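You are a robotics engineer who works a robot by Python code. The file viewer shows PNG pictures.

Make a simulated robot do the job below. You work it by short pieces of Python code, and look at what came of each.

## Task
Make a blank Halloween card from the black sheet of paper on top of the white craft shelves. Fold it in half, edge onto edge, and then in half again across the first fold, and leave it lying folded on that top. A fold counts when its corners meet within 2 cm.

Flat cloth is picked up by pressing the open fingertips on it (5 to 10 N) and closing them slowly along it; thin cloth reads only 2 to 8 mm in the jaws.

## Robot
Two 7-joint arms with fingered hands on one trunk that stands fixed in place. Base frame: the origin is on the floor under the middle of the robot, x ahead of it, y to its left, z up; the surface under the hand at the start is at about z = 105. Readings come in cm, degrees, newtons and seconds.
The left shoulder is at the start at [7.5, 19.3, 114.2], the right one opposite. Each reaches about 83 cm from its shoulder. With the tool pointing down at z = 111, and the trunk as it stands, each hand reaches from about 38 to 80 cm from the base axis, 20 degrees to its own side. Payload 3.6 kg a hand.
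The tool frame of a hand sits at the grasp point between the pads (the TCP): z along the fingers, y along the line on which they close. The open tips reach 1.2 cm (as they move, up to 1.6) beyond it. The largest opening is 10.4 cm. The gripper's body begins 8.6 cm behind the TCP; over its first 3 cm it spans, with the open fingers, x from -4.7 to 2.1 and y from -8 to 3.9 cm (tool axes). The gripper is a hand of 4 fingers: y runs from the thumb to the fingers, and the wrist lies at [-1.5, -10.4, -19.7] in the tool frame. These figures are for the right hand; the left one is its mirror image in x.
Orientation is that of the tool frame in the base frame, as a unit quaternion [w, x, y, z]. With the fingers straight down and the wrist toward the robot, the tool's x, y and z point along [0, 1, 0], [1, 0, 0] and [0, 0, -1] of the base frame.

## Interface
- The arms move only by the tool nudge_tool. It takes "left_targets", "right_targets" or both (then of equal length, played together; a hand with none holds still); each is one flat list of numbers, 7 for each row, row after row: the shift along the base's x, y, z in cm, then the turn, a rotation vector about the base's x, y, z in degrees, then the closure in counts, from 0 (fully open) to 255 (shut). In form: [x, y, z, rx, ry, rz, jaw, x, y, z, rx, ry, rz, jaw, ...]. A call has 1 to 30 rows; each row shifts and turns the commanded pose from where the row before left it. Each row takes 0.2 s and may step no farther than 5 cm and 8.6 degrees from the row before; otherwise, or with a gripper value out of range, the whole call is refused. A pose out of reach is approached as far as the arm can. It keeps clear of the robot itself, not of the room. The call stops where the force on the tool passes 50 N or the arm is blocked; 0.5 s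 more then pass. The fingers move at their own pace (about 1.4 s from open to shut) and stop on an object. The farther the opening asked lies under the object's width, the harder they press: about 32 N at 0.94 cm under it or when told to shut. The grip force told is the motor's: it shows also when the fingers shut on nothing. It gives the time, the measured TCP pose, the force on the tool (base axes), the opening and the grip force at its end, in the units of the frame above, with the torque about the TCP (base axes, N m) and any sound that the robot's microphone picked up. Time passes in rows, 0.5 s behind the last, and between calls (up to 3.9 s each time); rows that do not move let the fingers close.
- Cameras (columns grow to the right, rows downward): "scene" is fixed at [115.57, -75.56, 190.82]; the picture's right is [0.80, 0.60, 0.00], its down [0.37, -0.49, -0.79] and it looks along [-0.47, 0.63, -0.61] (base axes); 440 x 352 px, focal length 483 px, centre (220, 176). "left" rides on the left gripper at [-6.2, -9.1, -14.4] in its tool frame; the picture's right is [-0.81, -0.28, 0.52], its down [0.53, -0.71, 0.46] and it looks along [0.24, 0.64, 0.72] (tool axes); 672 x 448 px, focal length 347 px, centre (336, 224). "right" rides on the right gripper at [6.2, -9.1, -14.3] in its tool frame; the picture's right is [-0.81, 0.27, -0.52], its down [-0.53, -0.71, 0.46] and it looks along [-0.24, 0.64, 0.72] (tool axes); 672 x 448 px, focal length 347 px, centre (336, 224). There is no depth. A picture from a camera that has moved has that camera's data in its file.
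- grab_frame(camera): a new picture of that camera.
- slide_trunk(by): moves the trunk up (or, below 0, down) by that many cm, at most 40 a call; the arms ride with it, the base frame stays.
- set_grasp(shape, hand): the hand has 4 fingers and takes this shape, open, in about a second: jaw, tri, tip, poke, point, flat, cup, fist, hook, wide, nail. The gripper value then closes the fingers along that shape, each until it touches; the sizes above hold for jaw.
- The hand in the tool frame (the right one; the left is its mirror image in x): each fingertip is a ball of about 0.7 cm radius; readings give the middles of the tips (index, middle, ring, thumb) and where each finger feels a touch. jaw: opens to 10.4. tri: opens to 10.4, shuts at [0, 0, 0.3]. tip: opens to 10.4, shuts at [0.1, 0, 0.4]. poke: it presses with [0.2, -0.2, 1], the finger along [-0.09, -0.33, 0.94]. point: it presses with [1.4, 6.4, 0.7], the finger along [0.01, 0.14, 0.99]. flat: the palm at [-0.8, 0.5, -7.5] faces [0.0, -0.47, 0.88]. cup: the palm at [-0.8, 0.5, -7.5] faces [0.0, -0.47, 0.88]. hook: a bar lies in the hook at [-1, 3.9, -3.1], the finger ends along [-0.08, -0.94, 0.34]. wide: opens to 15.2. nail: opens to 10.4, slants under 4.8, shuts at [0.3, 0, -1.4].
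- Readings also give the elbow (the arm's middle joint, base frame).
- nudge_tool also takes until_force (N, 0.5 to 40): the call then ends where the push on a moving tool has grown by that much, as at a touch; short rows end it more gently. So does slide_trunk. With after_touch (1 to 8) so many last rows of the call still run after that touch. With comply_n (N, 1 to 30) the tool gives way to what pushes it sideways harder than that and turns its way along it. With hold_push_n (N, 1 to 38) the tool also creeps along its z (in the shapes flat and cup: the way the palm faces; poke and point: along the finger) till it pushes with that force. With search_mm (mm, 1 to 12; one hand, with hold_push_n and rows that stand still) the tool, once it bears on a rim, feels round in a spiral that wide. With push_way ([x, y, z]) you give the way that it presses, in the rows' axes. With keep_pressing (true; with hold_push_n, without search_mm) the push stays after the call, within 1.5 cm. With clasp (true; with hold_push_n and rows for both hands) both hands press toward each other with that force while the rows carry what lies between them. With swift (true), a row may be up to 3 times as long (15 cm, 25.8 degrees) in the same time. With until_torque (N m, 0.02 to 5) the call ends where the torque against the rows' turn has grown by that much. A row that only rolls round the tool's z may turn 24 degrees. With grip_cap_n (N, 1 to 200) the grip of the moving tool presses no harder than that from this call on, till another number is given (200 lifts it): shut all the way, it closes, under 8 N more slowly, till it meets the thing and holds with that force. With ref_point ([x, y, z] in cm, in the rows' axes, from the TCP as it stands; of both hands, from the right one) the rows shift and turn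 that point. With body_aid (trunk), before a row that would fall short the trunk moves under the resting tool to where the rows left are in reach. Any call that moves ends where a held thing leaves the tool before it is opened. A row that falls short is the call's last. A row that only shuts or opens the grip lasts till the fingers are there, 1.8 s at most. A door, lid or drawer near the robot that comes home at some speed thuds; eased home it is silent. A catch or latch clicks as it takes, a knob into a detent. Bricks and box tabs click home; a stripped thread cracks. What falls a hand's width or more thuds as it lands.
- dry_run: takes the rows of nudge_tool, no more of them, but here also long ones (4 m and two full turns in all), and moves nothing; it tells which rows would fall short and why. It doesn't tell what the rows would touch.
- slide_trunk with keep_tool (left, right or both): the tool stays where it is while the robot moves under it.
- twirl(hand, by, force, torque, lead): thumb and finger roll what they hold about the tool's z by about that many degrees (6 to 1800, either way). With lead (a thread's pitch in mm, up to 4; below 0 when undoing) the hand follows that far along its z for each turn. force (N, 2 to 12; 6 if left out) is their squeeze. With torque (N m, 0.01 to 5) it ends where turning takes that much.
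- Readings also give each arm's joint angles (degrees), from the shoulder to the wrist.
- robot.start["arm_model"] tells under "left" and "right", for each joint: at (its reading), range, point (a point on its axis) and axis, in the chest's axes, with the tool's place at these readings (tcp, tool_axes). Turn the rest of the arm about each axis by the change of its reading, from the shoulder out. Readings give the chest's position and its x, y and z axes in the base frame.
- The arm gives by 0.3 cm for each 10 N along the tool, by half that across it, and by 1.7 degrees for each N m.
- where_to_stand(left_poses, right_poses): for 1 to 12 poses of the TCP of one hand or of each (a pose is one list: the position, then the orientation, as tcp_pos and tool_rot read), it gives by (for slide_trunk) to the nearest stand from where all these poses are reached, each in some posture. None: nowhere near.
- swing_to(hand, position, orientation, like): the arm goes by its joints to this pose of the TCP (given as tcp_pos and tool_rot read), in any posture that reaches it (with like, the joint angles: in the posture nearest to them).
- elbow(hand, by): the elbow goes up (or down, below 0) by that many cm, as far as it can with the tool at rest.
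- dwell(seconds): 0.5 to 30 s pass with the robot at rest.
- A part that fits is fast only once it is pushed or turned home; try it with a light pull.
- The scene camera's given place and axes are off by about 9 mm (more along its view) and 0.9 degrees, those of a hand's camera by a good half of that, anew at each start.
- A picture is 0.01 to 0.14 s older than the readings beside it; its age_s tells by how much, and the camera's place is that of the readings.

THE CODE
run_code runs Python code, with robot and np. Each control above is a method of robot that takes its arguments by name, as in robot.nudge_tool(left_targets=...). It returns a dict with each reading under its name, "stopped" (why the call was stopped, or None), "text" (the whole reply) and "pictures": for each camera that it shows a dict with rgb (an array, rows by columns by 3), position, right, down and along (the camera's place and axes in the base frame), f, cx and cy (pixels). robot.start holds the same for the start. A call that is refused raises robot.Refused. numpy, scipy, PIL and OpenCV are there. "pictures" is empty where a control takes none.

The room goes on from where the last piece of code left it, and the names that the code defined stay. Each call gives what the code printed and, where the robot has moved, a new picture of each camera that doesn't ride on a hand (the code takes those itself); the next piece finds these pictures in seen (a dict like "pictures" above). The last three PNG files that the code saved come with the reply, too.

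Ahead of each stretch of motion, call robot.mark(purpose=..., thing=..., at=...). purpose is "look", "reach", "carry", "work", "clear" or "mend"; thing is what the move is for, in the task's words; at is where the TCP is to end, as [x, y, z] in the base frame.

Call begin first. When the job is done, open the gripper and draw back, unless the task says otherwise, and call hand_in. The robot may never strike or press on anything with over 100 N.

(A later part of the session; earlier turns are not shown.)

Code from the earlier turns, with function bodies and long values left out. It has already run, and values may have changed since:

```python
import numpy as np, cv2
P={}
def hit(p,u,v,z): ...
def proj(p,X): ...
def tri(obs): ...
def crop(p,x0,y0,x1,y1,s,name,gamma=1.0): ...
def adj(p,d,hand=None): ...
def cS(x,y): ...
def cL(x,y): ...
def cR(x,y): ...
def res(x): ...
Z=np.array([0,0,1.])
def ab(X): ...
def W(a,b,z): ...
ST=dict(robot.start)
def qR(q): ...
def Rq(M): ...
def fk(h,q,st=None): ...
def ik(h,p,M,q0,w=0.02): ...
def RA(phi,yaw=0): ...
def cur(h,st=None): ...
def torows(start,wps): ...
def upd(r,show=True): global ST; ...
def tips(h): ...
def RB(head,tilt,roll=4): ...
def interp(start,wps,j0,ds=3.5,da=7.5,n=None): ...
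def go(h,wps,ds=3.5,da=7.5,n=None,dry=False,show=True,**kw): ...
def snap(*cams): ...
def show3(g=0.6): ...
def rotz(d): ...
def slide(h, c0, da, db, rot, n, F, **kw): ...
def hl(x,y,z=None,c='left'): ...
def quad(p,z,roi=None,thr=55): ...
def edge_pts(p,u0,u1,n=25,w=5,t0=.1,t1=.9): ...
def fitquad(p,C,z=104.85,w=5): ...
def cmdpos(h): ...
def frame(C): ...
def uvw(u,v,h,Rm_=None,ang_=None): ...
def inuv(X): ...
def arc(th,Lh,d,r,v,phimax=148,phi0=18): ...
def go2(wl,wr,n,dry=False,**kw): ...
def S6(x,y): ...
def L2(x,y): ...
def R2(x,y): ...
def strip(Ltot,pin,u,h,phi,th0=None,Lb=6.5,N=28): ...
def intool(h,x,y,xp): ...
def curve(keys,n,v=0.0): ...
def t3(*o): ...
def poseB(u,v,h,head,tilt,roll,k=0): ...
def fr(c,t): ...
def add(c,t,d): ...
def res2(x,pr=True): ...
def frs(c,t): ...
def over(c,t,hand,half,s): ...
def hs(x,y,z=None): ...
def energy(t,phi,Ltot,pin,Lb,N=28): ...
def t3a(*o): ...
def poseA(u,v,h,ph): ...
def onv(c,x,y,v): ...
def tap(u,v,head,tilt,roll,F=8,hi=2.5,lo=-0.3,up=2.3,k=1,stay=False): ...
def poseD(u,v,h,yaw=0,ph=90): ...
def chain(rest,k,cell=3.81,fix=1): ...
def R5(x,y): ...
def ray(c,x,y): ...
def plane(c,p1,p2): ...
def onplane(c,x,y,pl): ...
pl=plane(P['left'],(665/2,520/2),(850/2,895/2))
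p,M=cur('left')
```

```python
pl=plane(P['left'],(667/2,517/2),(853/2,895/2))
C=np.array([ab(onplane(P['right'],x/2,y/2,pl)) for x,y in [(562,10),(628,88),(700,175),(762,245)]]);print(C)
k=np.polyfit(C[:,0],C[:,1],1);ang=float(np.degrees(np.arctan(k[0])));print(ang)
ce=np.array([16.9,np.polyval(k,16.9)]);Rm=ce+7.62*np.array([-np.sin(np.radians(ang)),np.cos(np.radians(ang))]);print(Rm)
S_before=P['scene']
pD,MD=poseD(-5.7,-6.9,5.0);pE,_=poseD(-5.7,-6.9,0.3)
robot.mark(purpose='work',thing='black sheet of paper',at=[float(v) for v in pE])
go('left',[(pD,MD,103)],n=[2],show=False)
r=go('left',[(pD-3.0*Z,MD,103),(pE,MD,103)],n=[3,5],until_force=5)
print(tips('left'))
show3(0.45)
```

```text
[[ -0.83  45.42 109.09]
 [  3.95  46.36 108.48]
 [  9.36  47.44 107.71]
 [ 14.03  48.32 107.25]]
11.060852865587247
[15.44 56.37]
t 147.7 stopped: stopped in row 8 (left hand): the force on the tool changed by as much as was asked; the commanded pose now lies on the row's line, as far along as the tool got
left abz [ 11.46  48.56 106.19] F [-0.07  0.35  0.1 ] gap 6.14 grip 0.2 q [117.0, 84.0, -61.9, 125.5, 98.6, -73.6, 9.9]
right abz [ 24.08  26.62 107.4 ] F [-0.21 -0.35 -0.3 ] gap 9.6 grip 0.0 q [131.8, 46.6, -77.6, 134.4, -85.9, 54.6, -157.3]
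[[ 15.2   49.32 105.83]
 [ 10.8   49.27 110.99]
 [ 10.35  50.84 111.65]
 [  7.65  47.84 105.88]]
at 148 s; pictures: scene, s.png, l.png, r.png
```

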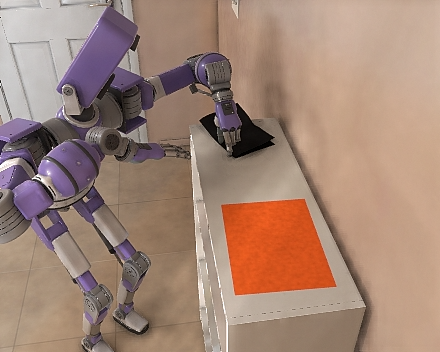

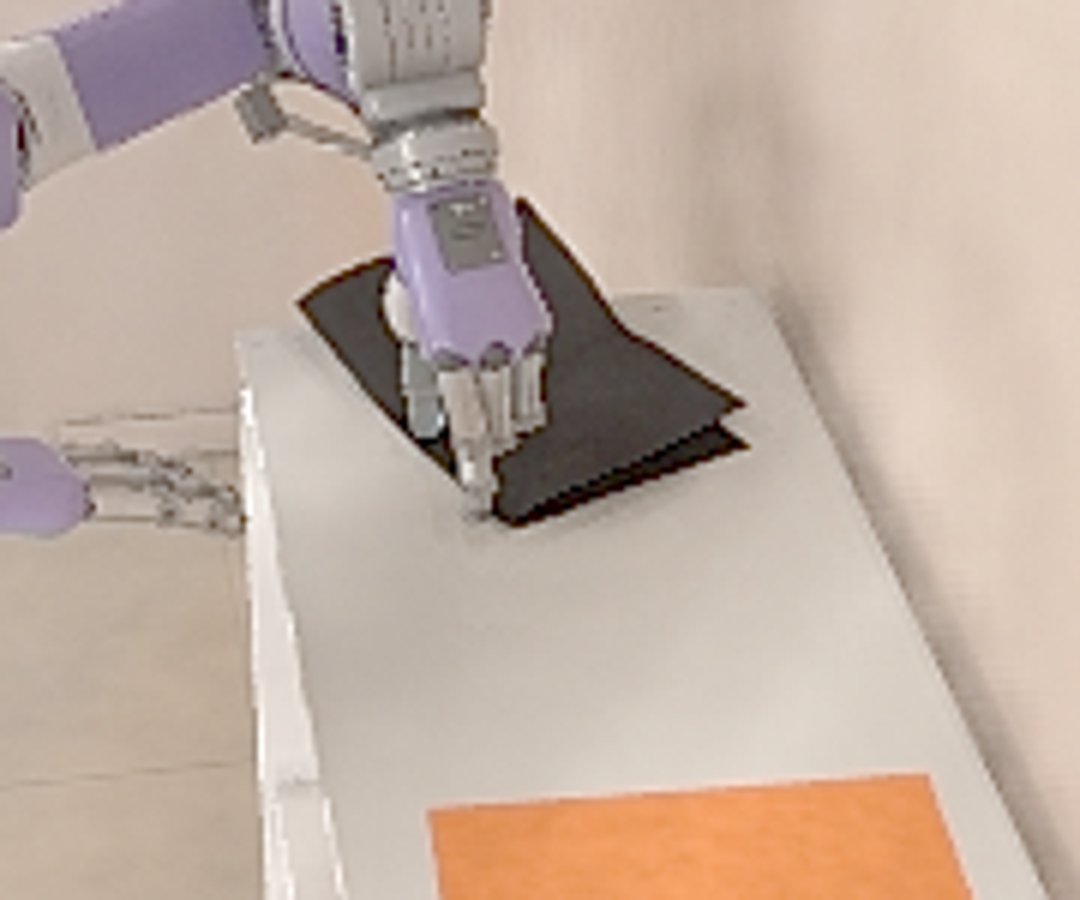

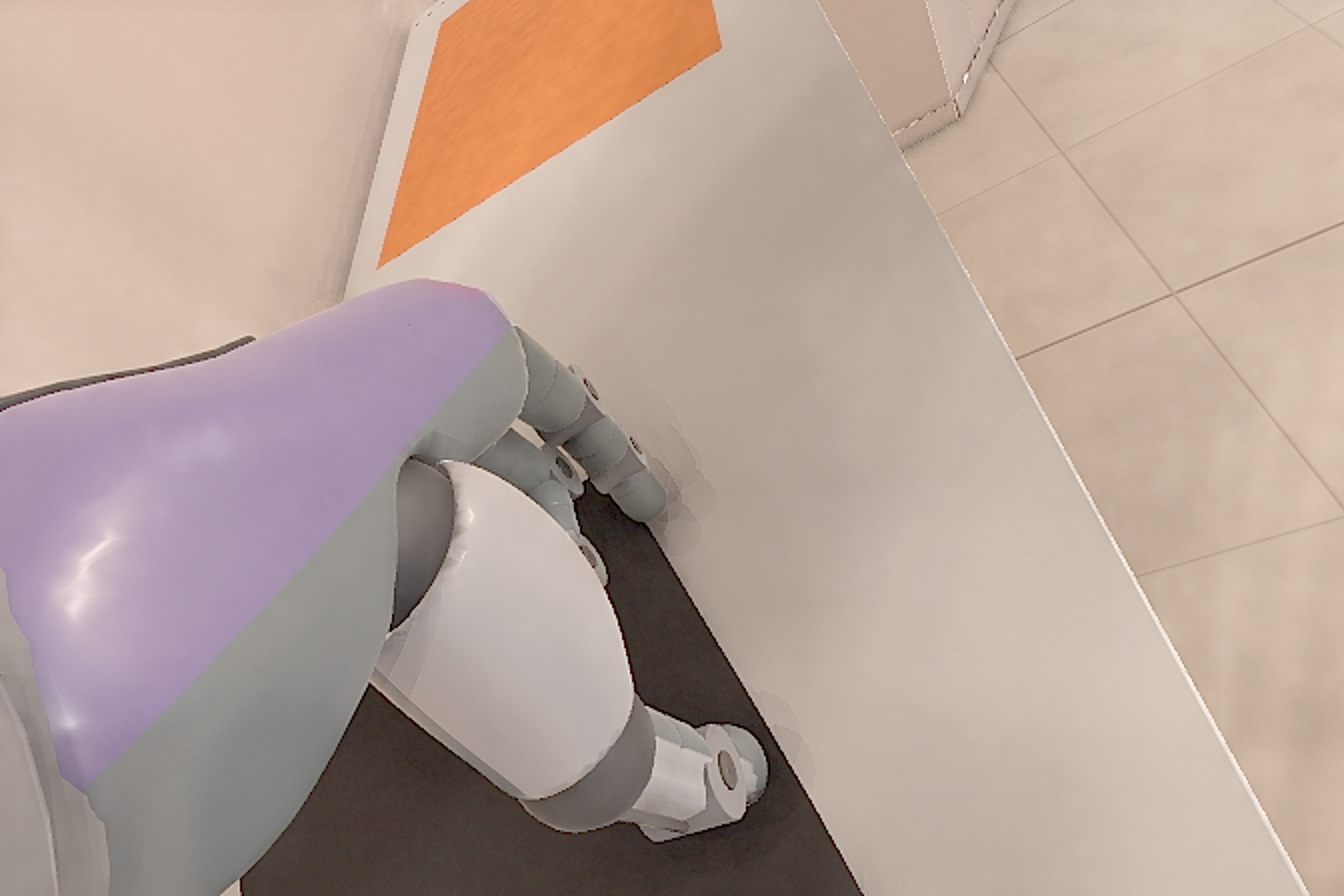

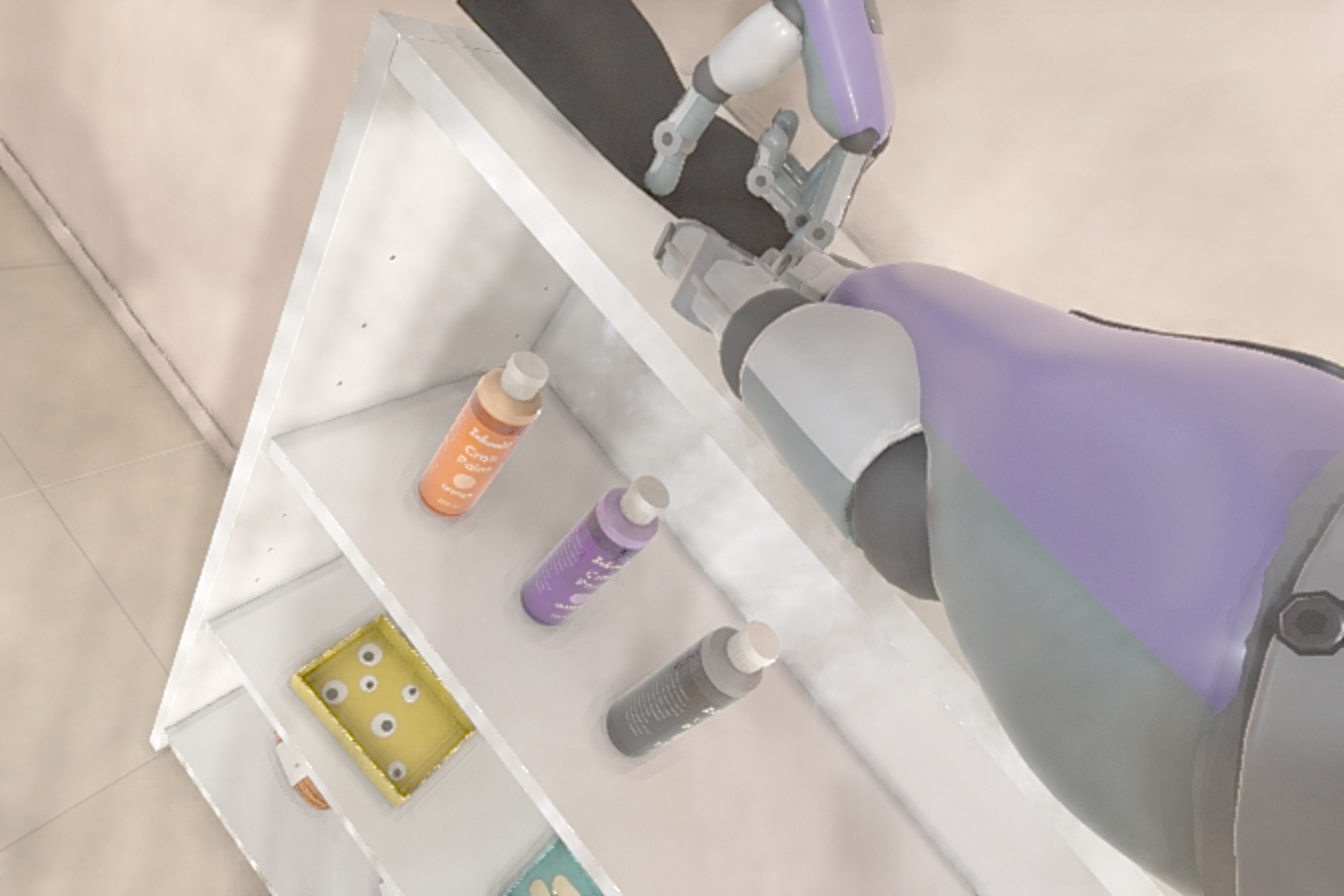

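```python
c1,c2=hl(652,528,105.1),hl(862,895,105.1);print(c1,c2, hs(297,302,105.3),hs(515,524,105.05),hs(748,447))
ang=float(np.degrees(np.arctan2(c1[1]-c2[1],c1[0]-c2[0])));print(ang)
p,M=cur('left');tl=np.array(ST['left_fingertips'][3]);th=p+M@tl
print('thumb inside',(ab(th)[:2]-c2[:2])@np.array([-np.sin(np.radians(ang)),np.cos(np.radians(ang))]))
wps=[]
for ph,yw in [(83,11),(77,12.5),(77,ang+1.5),(83,ang+2),(90,ang+2)]:
    M2=RA(ph,yw);wps.append((th-M2@tl,M2,103))
robot.mark(purpose='mend',thing='black sheet of paper',at=[float(v) for v in wps[-1][0]])
r=go('left',wps,n=[1]*5,hold_push_n=3,push_way=[0,0,-1])
print(tips('left'))
show3(0.45)
```

```text
[ 14.27  49.65 105.1 ] [  4.74  45.96 105.1 ] [ -6.67  42.48 105.3 ] [ 16.38  50.94 105.05] [ 11.28  64.38 104.95]
21.20944568004547
thumb inside 0.7044044242521474
Traceback (most recent call last):
  File "code84", line 9, in <module>
    r=go('left',wps,n=[1]*5,hold_push_n=3,push_way=[0,0,-1])
  File "code8", line 20, in go
    r=upd(robot.nudge_tool(**{h+'_targets':rows},**kw),show);JAW[h]=pl[-1][2];return r
          ~~~~~~~~~~~~~~~~^^^^^^^^^^^^^^^^^^^^^^^^^^^^
Refused: row 3 steps farther than a row can; nothing moved
at 148 s; pictures: scene
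```

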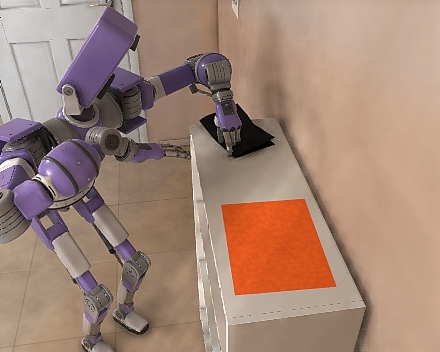

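```python
ang=20.7
wps=[]
for ph,yw in [(83,11),(77,13),(77,ang+1.5),(83,ang+2),(90,ang+2)]:
    M2=RA(ph,yw);wps.append((th-M2@tl,M2,103))
go('left',wps,n=[1,1,2,1,1],dry=True)
r=go('left',wps,n=[1,1,2,1,1],hold_push_n=3,push_way=[0,0,-1])
print(tips('left'))
show3(0.45)
```

```text
6 every row is in reach
left fingertips at the last pose, as now bent (base frame): [[46.3, 25.7, 105.7], [42.8, 28.1, 110.9], [43.1, 29.7, 111.6], [39.2, 28.6, 105.7]]
t 149.9 stopped: None
left abz [ 11.16  49.34 106.35] F [ 0.21 -0.35  0.1 ] gap 6.35 grip 0.1 q [115.0, 83.8, -58.7, 127.9, 91.5, -76.8, 23.8]
right abz [ 24.08  26.64 107.41] F [ 0.07  0.21 -0.4 ] gap 9.6 grip 0.0 q [131.9, 46.6, -77.6, 134.4, -85.9, 54.6, -157.3]
[[ 14.66  50.86 105.96]
 [ 10.38  49.94 111.15]
 [  9.62  51.38 111.8 ]
 [  7.61  47.72 106.06]]
at 150 s; pictures: scene, s.png, l.png, r.png
```

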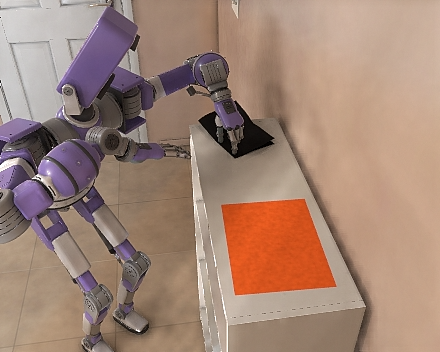

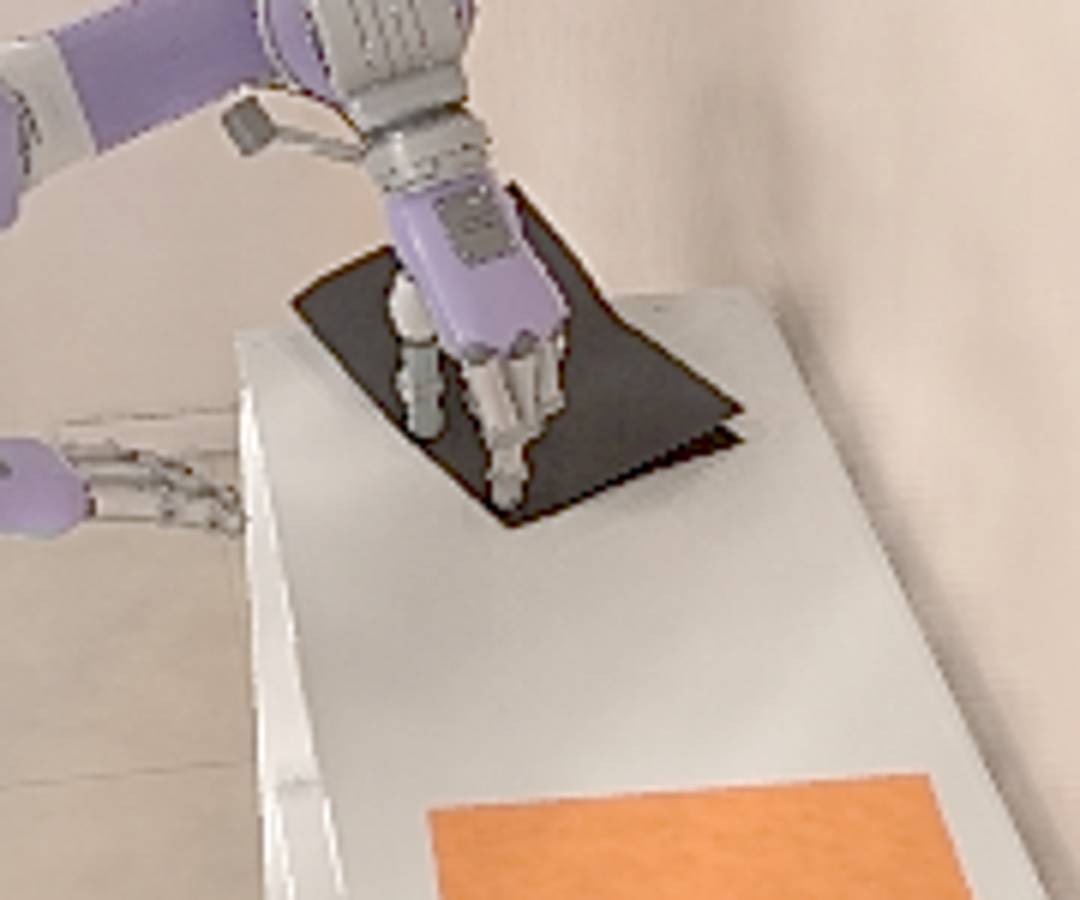

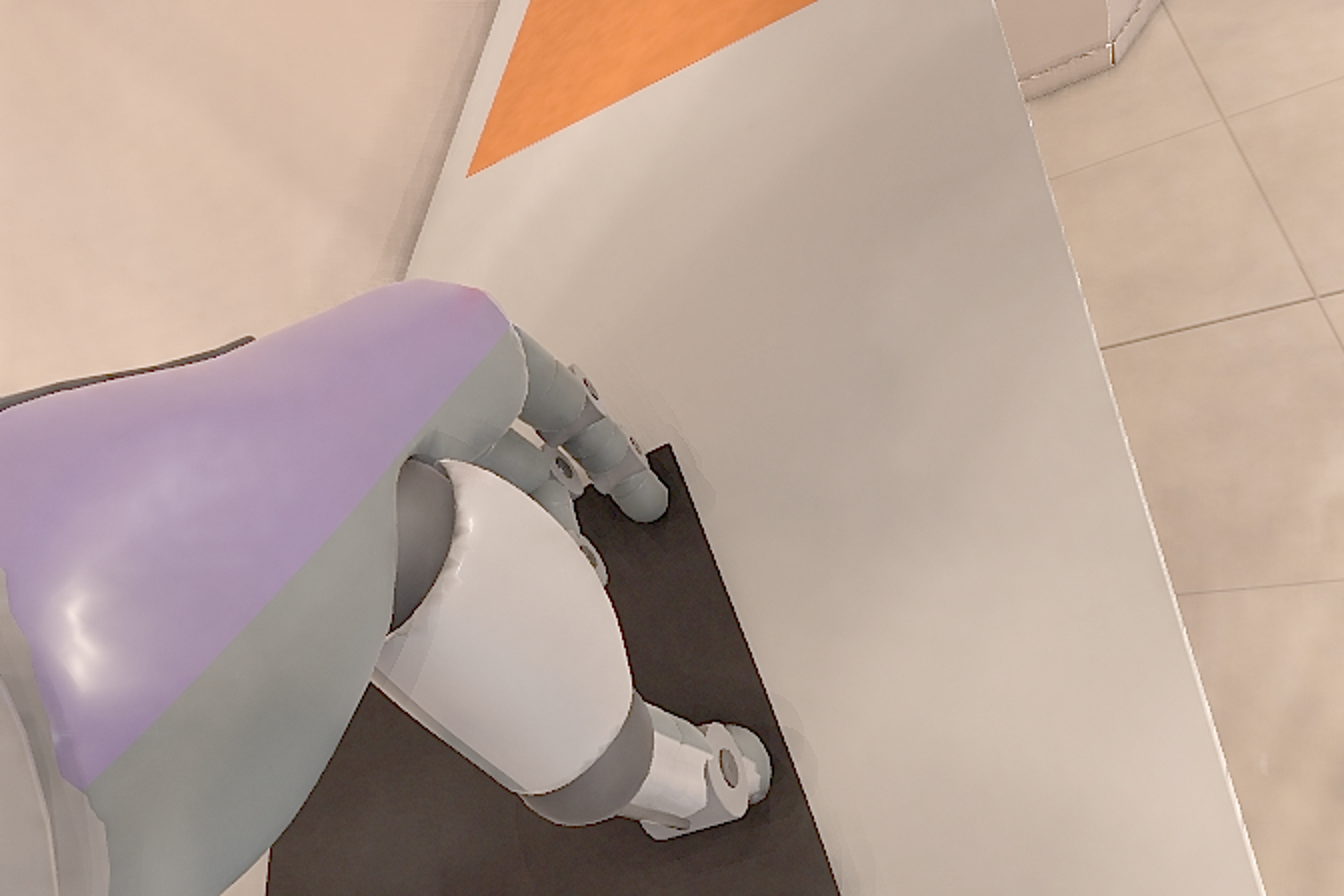

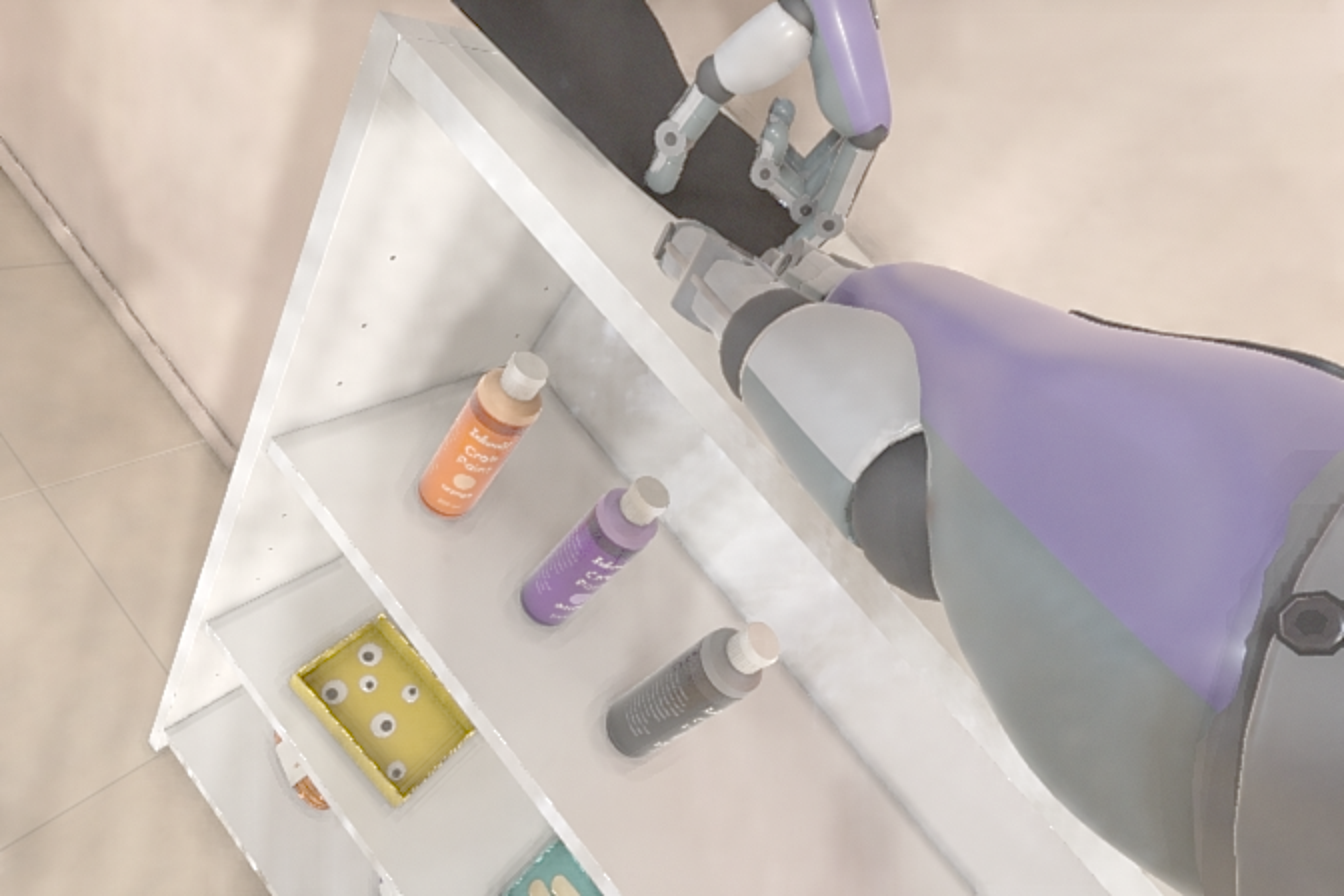

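```python
c1,c2=hl(668,444,105.1),hl(842,895,105.1);print(c1,c2, hs(290,302,105.3),hs(512,527,105.05))
a0=float(np.degrees(np.arctan2(c1[1]-c2[1],c1[0]-c2[0])));print(a0)
tgt=np.array([13.9,46.0]);rot=6-(a0-0.5)
p,M=cur('left');c=W(c1[0],c1[1],p[2]);pe=c+W(*(tgt-c1[:2]),0)+rotz(rot)@(p-c)
robot.mark(purpose='work',thing='black sheet of paper',at=[float(v) for v in pe])
p,M=cur('left');wps=[(p,M,103)]*3
for i in range(1,9):
    s=i/8;Rz=rotz(rot*s);wps.append((c+W(*((tgt-c1[:2])*s),0)+Rz@(p-c),Rz@M,103))
r=go('left',wps,n=[1]*11,hold_push_n=7,push_way=[0,0,-1])
r=upd(robot.nudge_tool(left_targets=[0,0,0,0,0,0,103]*9,hold_push_n=34,push_way=[0,0,-1]))
print(tips('left'));print(r['text'][:900])
show3(0.45)
```

```text
[ 16.77  50.93 105.1 ] [  5.16  46.   105.1 ] [ -6.74  42.09 105.3 ] [ 16.62  50.74 105.05]
23.012360431549634
t 152.8 stopped: None
left abz [  8.    46.13 106.12] F [ 1.7  -0.28  8.3 ] gap 6.14 grip 0.0 q [113.4, 91.6, -57.3, 130.4, 105.6, -72.2, 3.3]
right abz [ 24.08  26.6  107.41] F [-0.07  0.64 -0.3 ] gap 9.6 grip 0.0 q [131.8, 46.6, -77.6, 134.4, -85.9, 54.6, -157.4]
t 155.1 stopped: None
left abz [  7.98  46.15 106.09] F [ 0.92  1.77 32.3 ] gap 6.03 grip 0.0 q [112.9, 91.8, -57.1, 130.6, 105.1, -72.0, 3.4]
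right abz [ 24.03  26.47 107.28] F [-0.14 -0.99  0.6 ] gap 9.6 grip 0.1 q [131.8, 46.6, -77.6, 134.4, -85.9, 54.6, -157.3]
[[ 11.78  46.63 105.73]
 [  7.38  46.88 110.89]
 [  7.05  48.47 111.56]
 [  4.14  45.67 105.98]]
time: 155.1
left_tcp_pos: [38.28, 26.99, 106.09]
left_tool_rot: [0.001, 0.9, 0.436, 0.004]
left_contact_force: [1.9, 0.6, 32.3]
left_mean force: [1.45, -0.02, 30.58]
left_ft_torque: [0.33, 0.32, 0.05]
left_finger_gap: 6.03
left_grip_force: 0.0
left_shape: tip
left_fingertips: [[0.03, 3.82, 0.38], [0.82, -0.49, -4.8], [2.44, -0.63, -5.46], [-0.03, -3.87, 0.09]]
left_touch: [[-0.35, 4.23, 1.24], -, -, [-0.56, -4.3, 1.12]]
left_joint angles: [112.9, 91.8, -57.1, 130.6, 105.1, -72.0, 3.4]
left_elbow: [9.18, 50.55, 115.37]
right_tcp_pos: [35.71, 1.73, 107.28]
right_tool_rot: [0.014, 0.159, 0.983, 0.087]
right_contact_force: [-0.8, -0.6, 0.6]
right_mean force: [0.04, 0.09, 0.22]
right_ft_torque: [0.01, 0.0, 0.0]
right_finger_gap: 9.6
right_grip_force: 0.1
right_shape: flat
right_fingertips: [[1.22, 9.68, -2.53], [-1.17, 10.56, -2.03], [-3.32, 9.68, -2.38], [4.08, 5.72, -4.74]]
right_joint angl
at 155 s; pictures: scene, s.png, l.png, r.png
```

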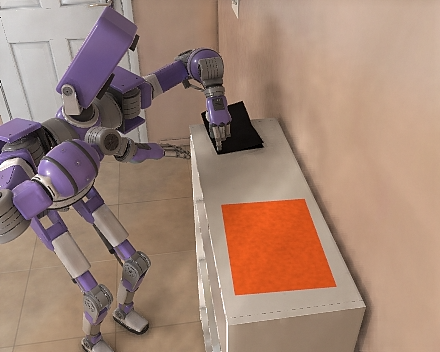

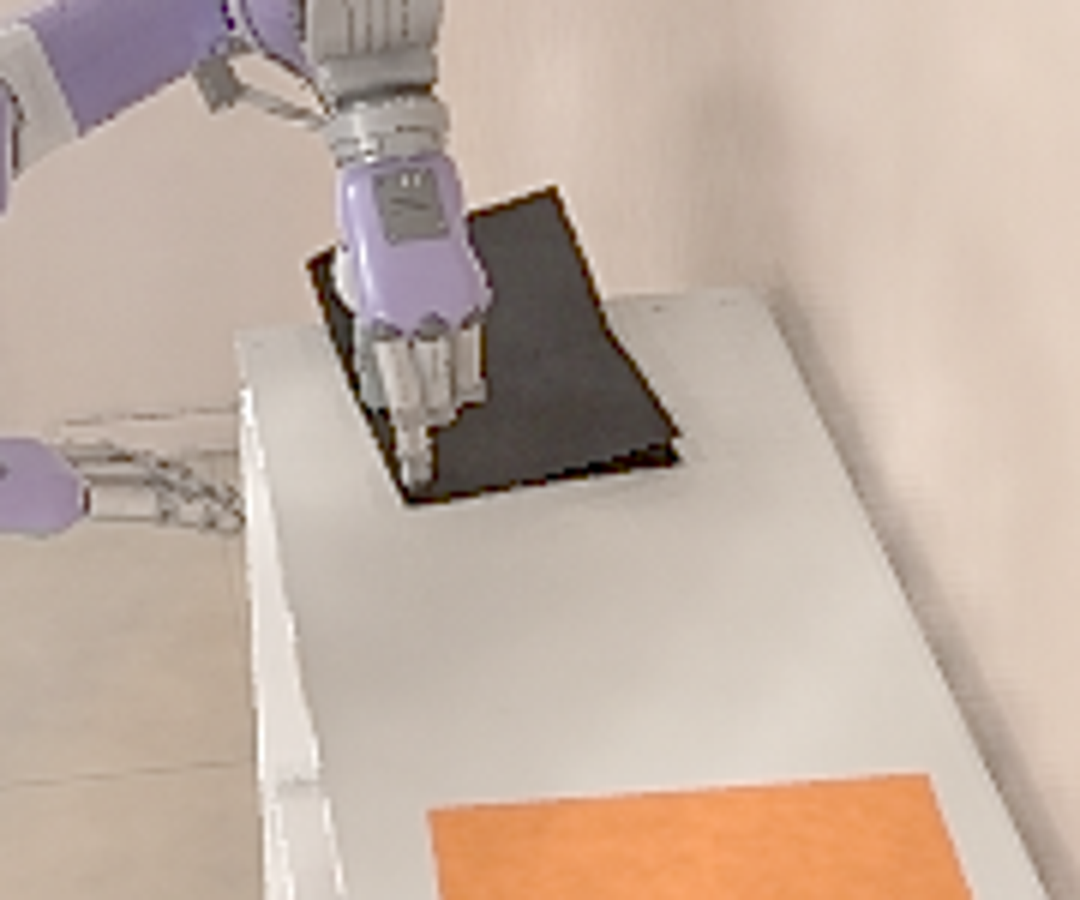

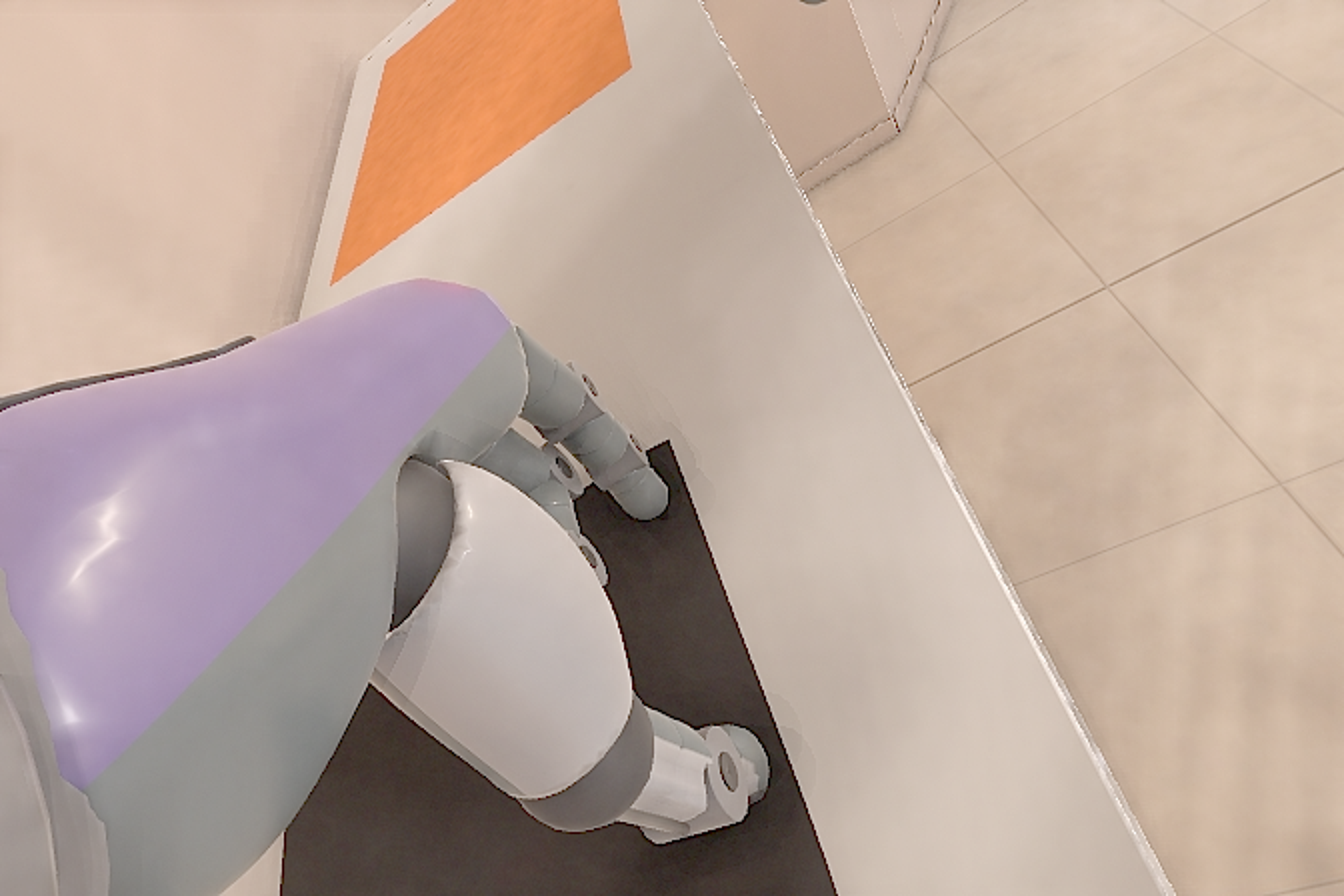

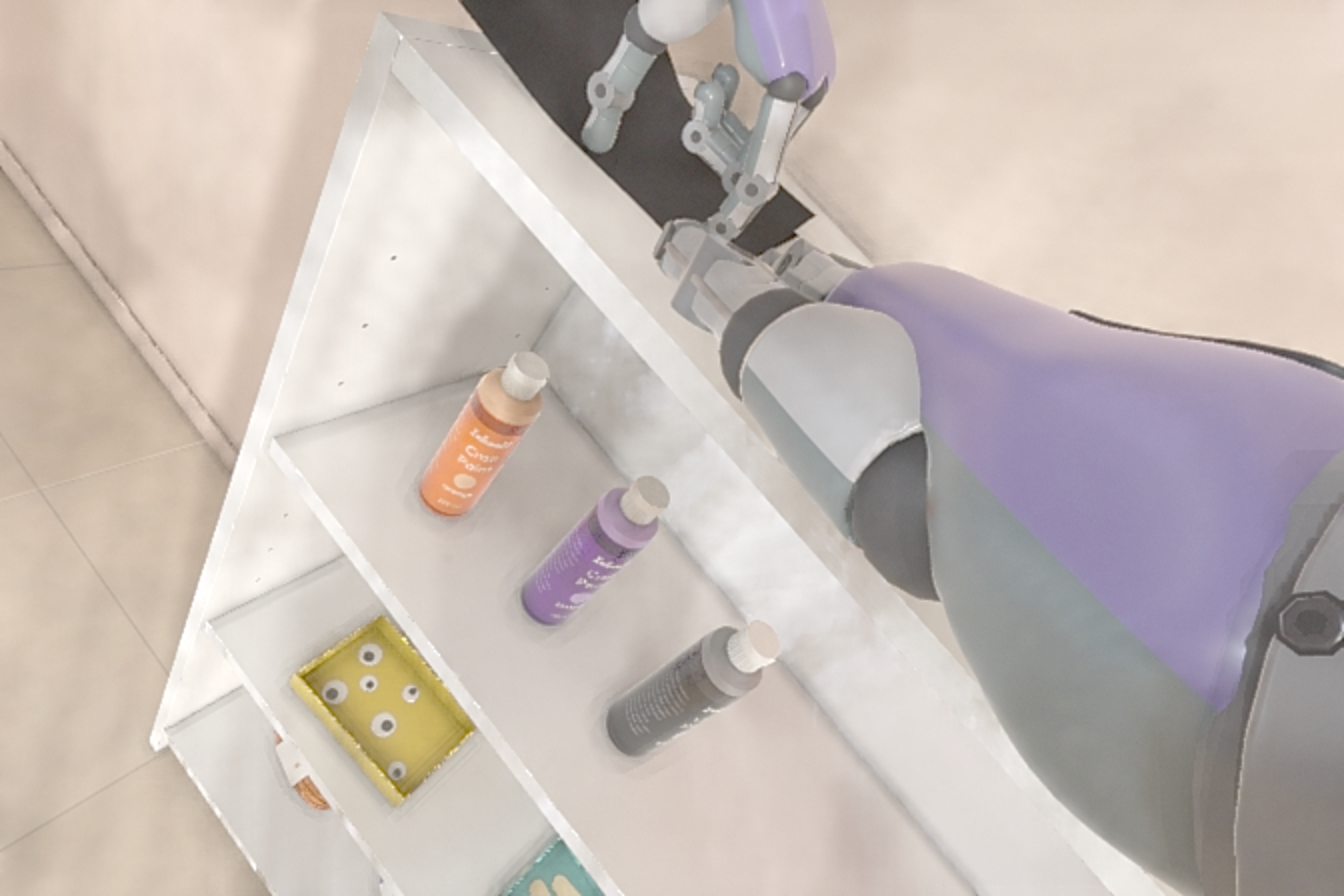

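```python
print(hl(668,441,105.1),hl(838,895,105.1))
p,M=cur('left')
robot.mark(purpose='clear',thing='black sheet of paper',at=[float(v) for v in p+7*Z])
go('left',[(p+3*Z,M,103),(p+7*Z,M,103)],n=[3,2])
show3(0.45)
crop(P['scene'],190,95,280,165,14,'l.png',0.35)
```

```text
[ 13.78  45.83 105.1 ] [  1.44  44.44 105.1 ]
t 156.4 stopped: None
left abz [  8.2   46.02 111.59] F [-0.    0.14 -0.4 ] gap 6.33 grip 0.1 q [117.9, 85.3, -50.0, 124.7, 109.5, -83.6, 6.2]
right abz [ 24.14  26.63 107.46] F [ 0.21 -0.35  0.2 ] gap 9.6 grip 0.0 q [131.9, 46.6, -77.5, 134.4, -85.9, 54.7, -157.3]
at 157 s; pictures: scene, s.png, r.png, l.png
```

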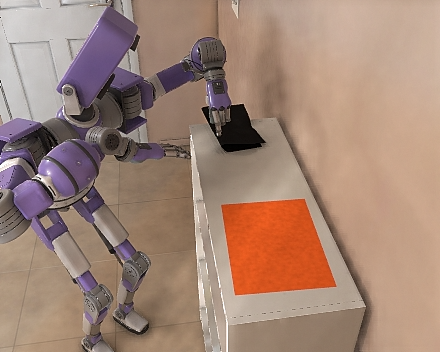

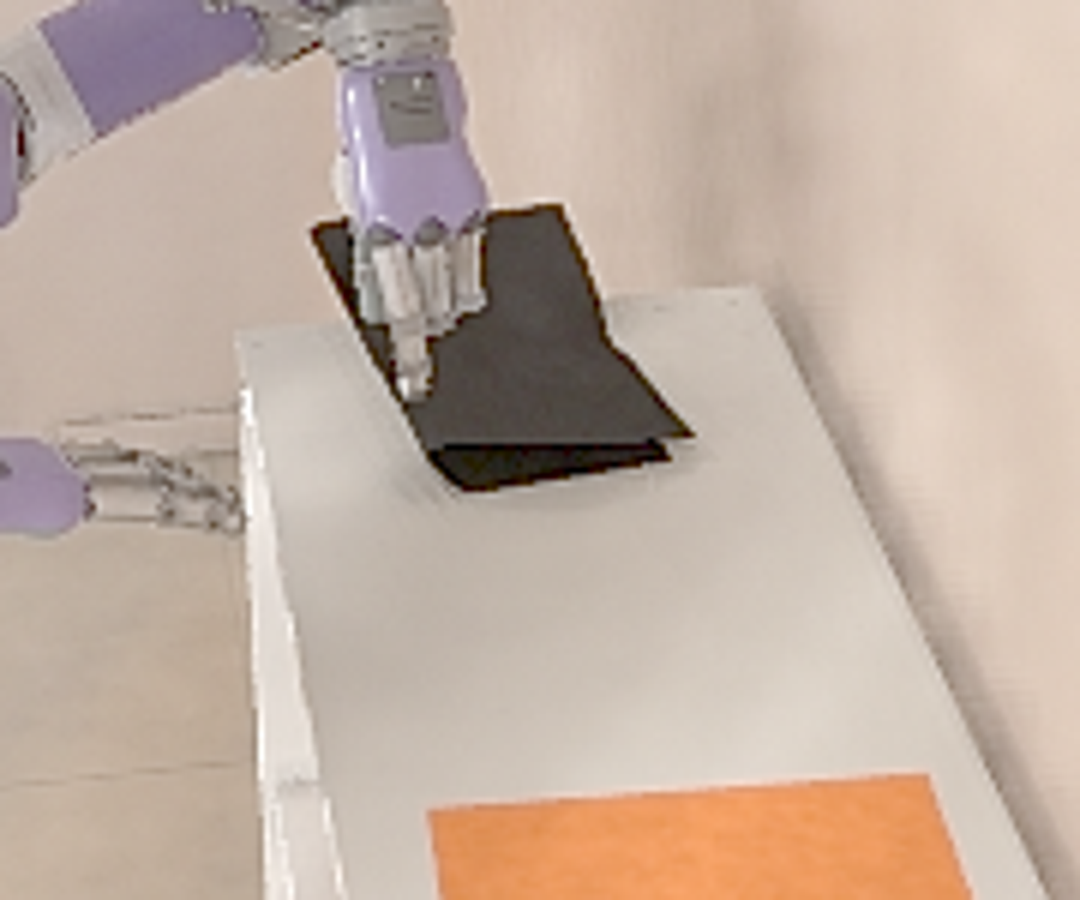

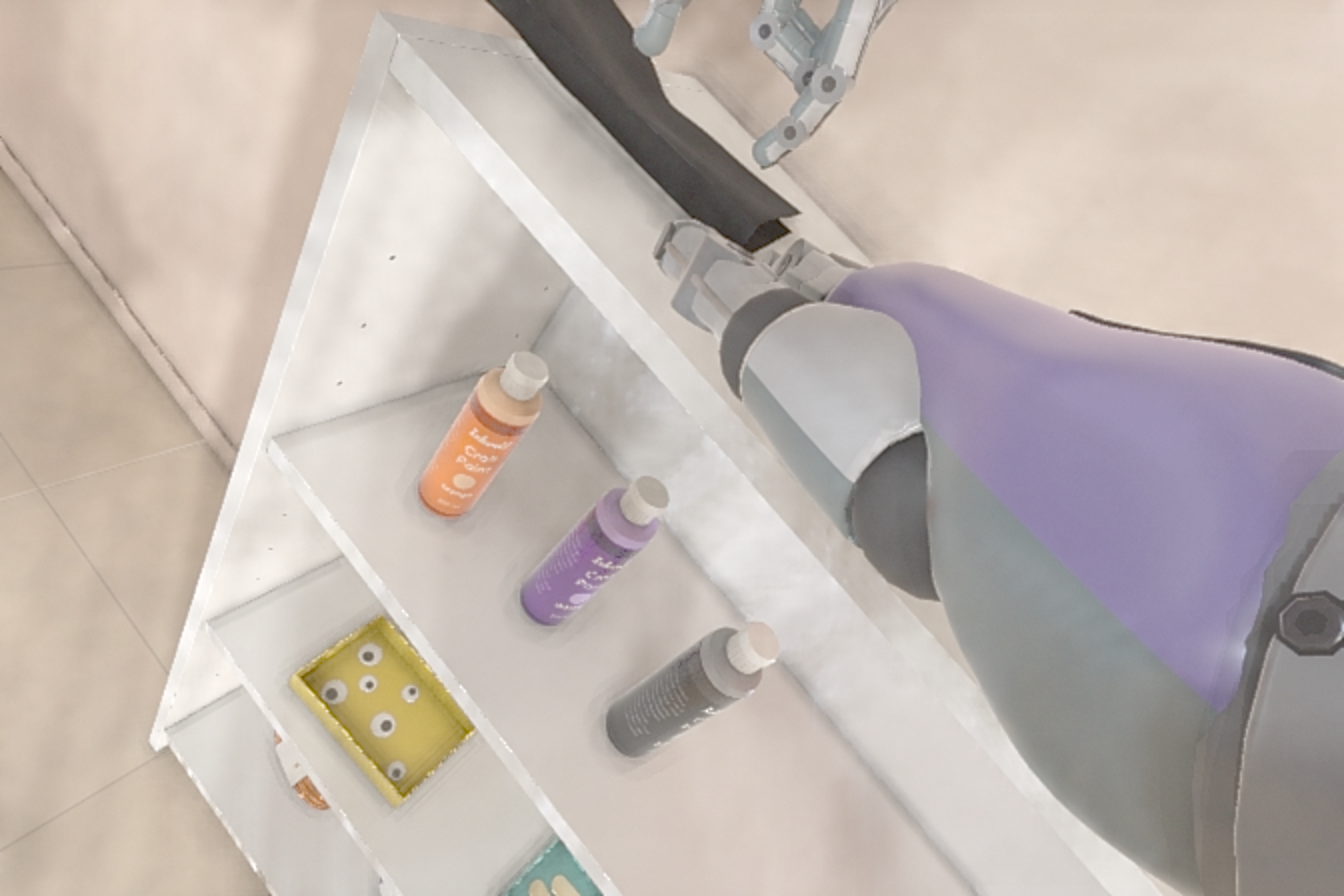

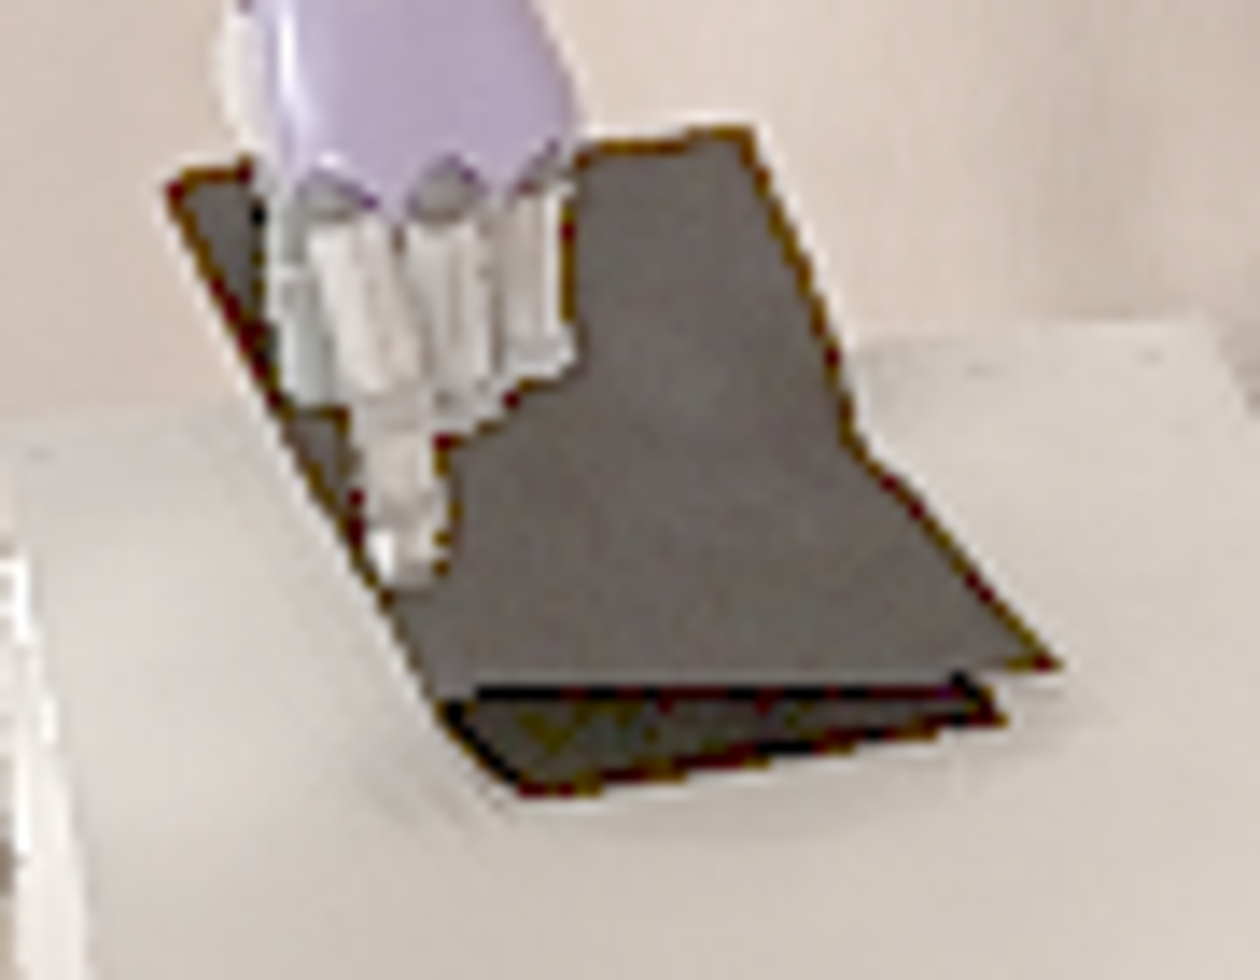

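```python
print('top far right',t3a(S6(693,436),R2(801,213)),'bot',t3a(S6(670,460),R2(791,231)))
print('crease right',t3a(S6(430,455),R2(757,222)),'kink',hs(465,491), ab(hit(P['right'],752/2,252/2,105.0)))
for z in [107,108,109,110]: print(z,hs(312,232,z),hs(562,205,z),hs(607,340,z))
crop(P['left'],0,0,672,448,2,'l.png',0.4)
crop(P['right'],220,0,420,140,7,'r.png',0.35)
```

```text
top far right (array([ 10.95,  61.43, 105.88]), [array([-0. , -0.4]), array([-0.2,  0.9])]) bot (array([ 11.6 ,  60.1 , 104.96]), [array([-0. , -0.4]), array([-0.3,  1. ])])
crease right (array([ 13.47,  47.03, 108.16]), [array([ 0. , -1.1]), array([-0.7,  3.4])]) kink [ 12.92  48.93 104.95] [ 12.49  52.64 105.  ]
107 [-11.47  43.98 107.  ] [-12.27  58.84 107.  ] [  2.82  58.44 107.  ]
108 [ -9.73  43.79 108.  ] [-10.51  58.48 108.  ] [  4.4   58.08 108.  ]
109 [ -7.98  43.61 109.  ] [ -8.75  58.12 109.  ] [  5.98  57.72 109.  ]
110 [ -6.23  43.42 110.  ] [ -6.99  57.75 110.  ] [  7.56  57.36 110.  ]
at 157 s; pictures: l.png, r.png
```

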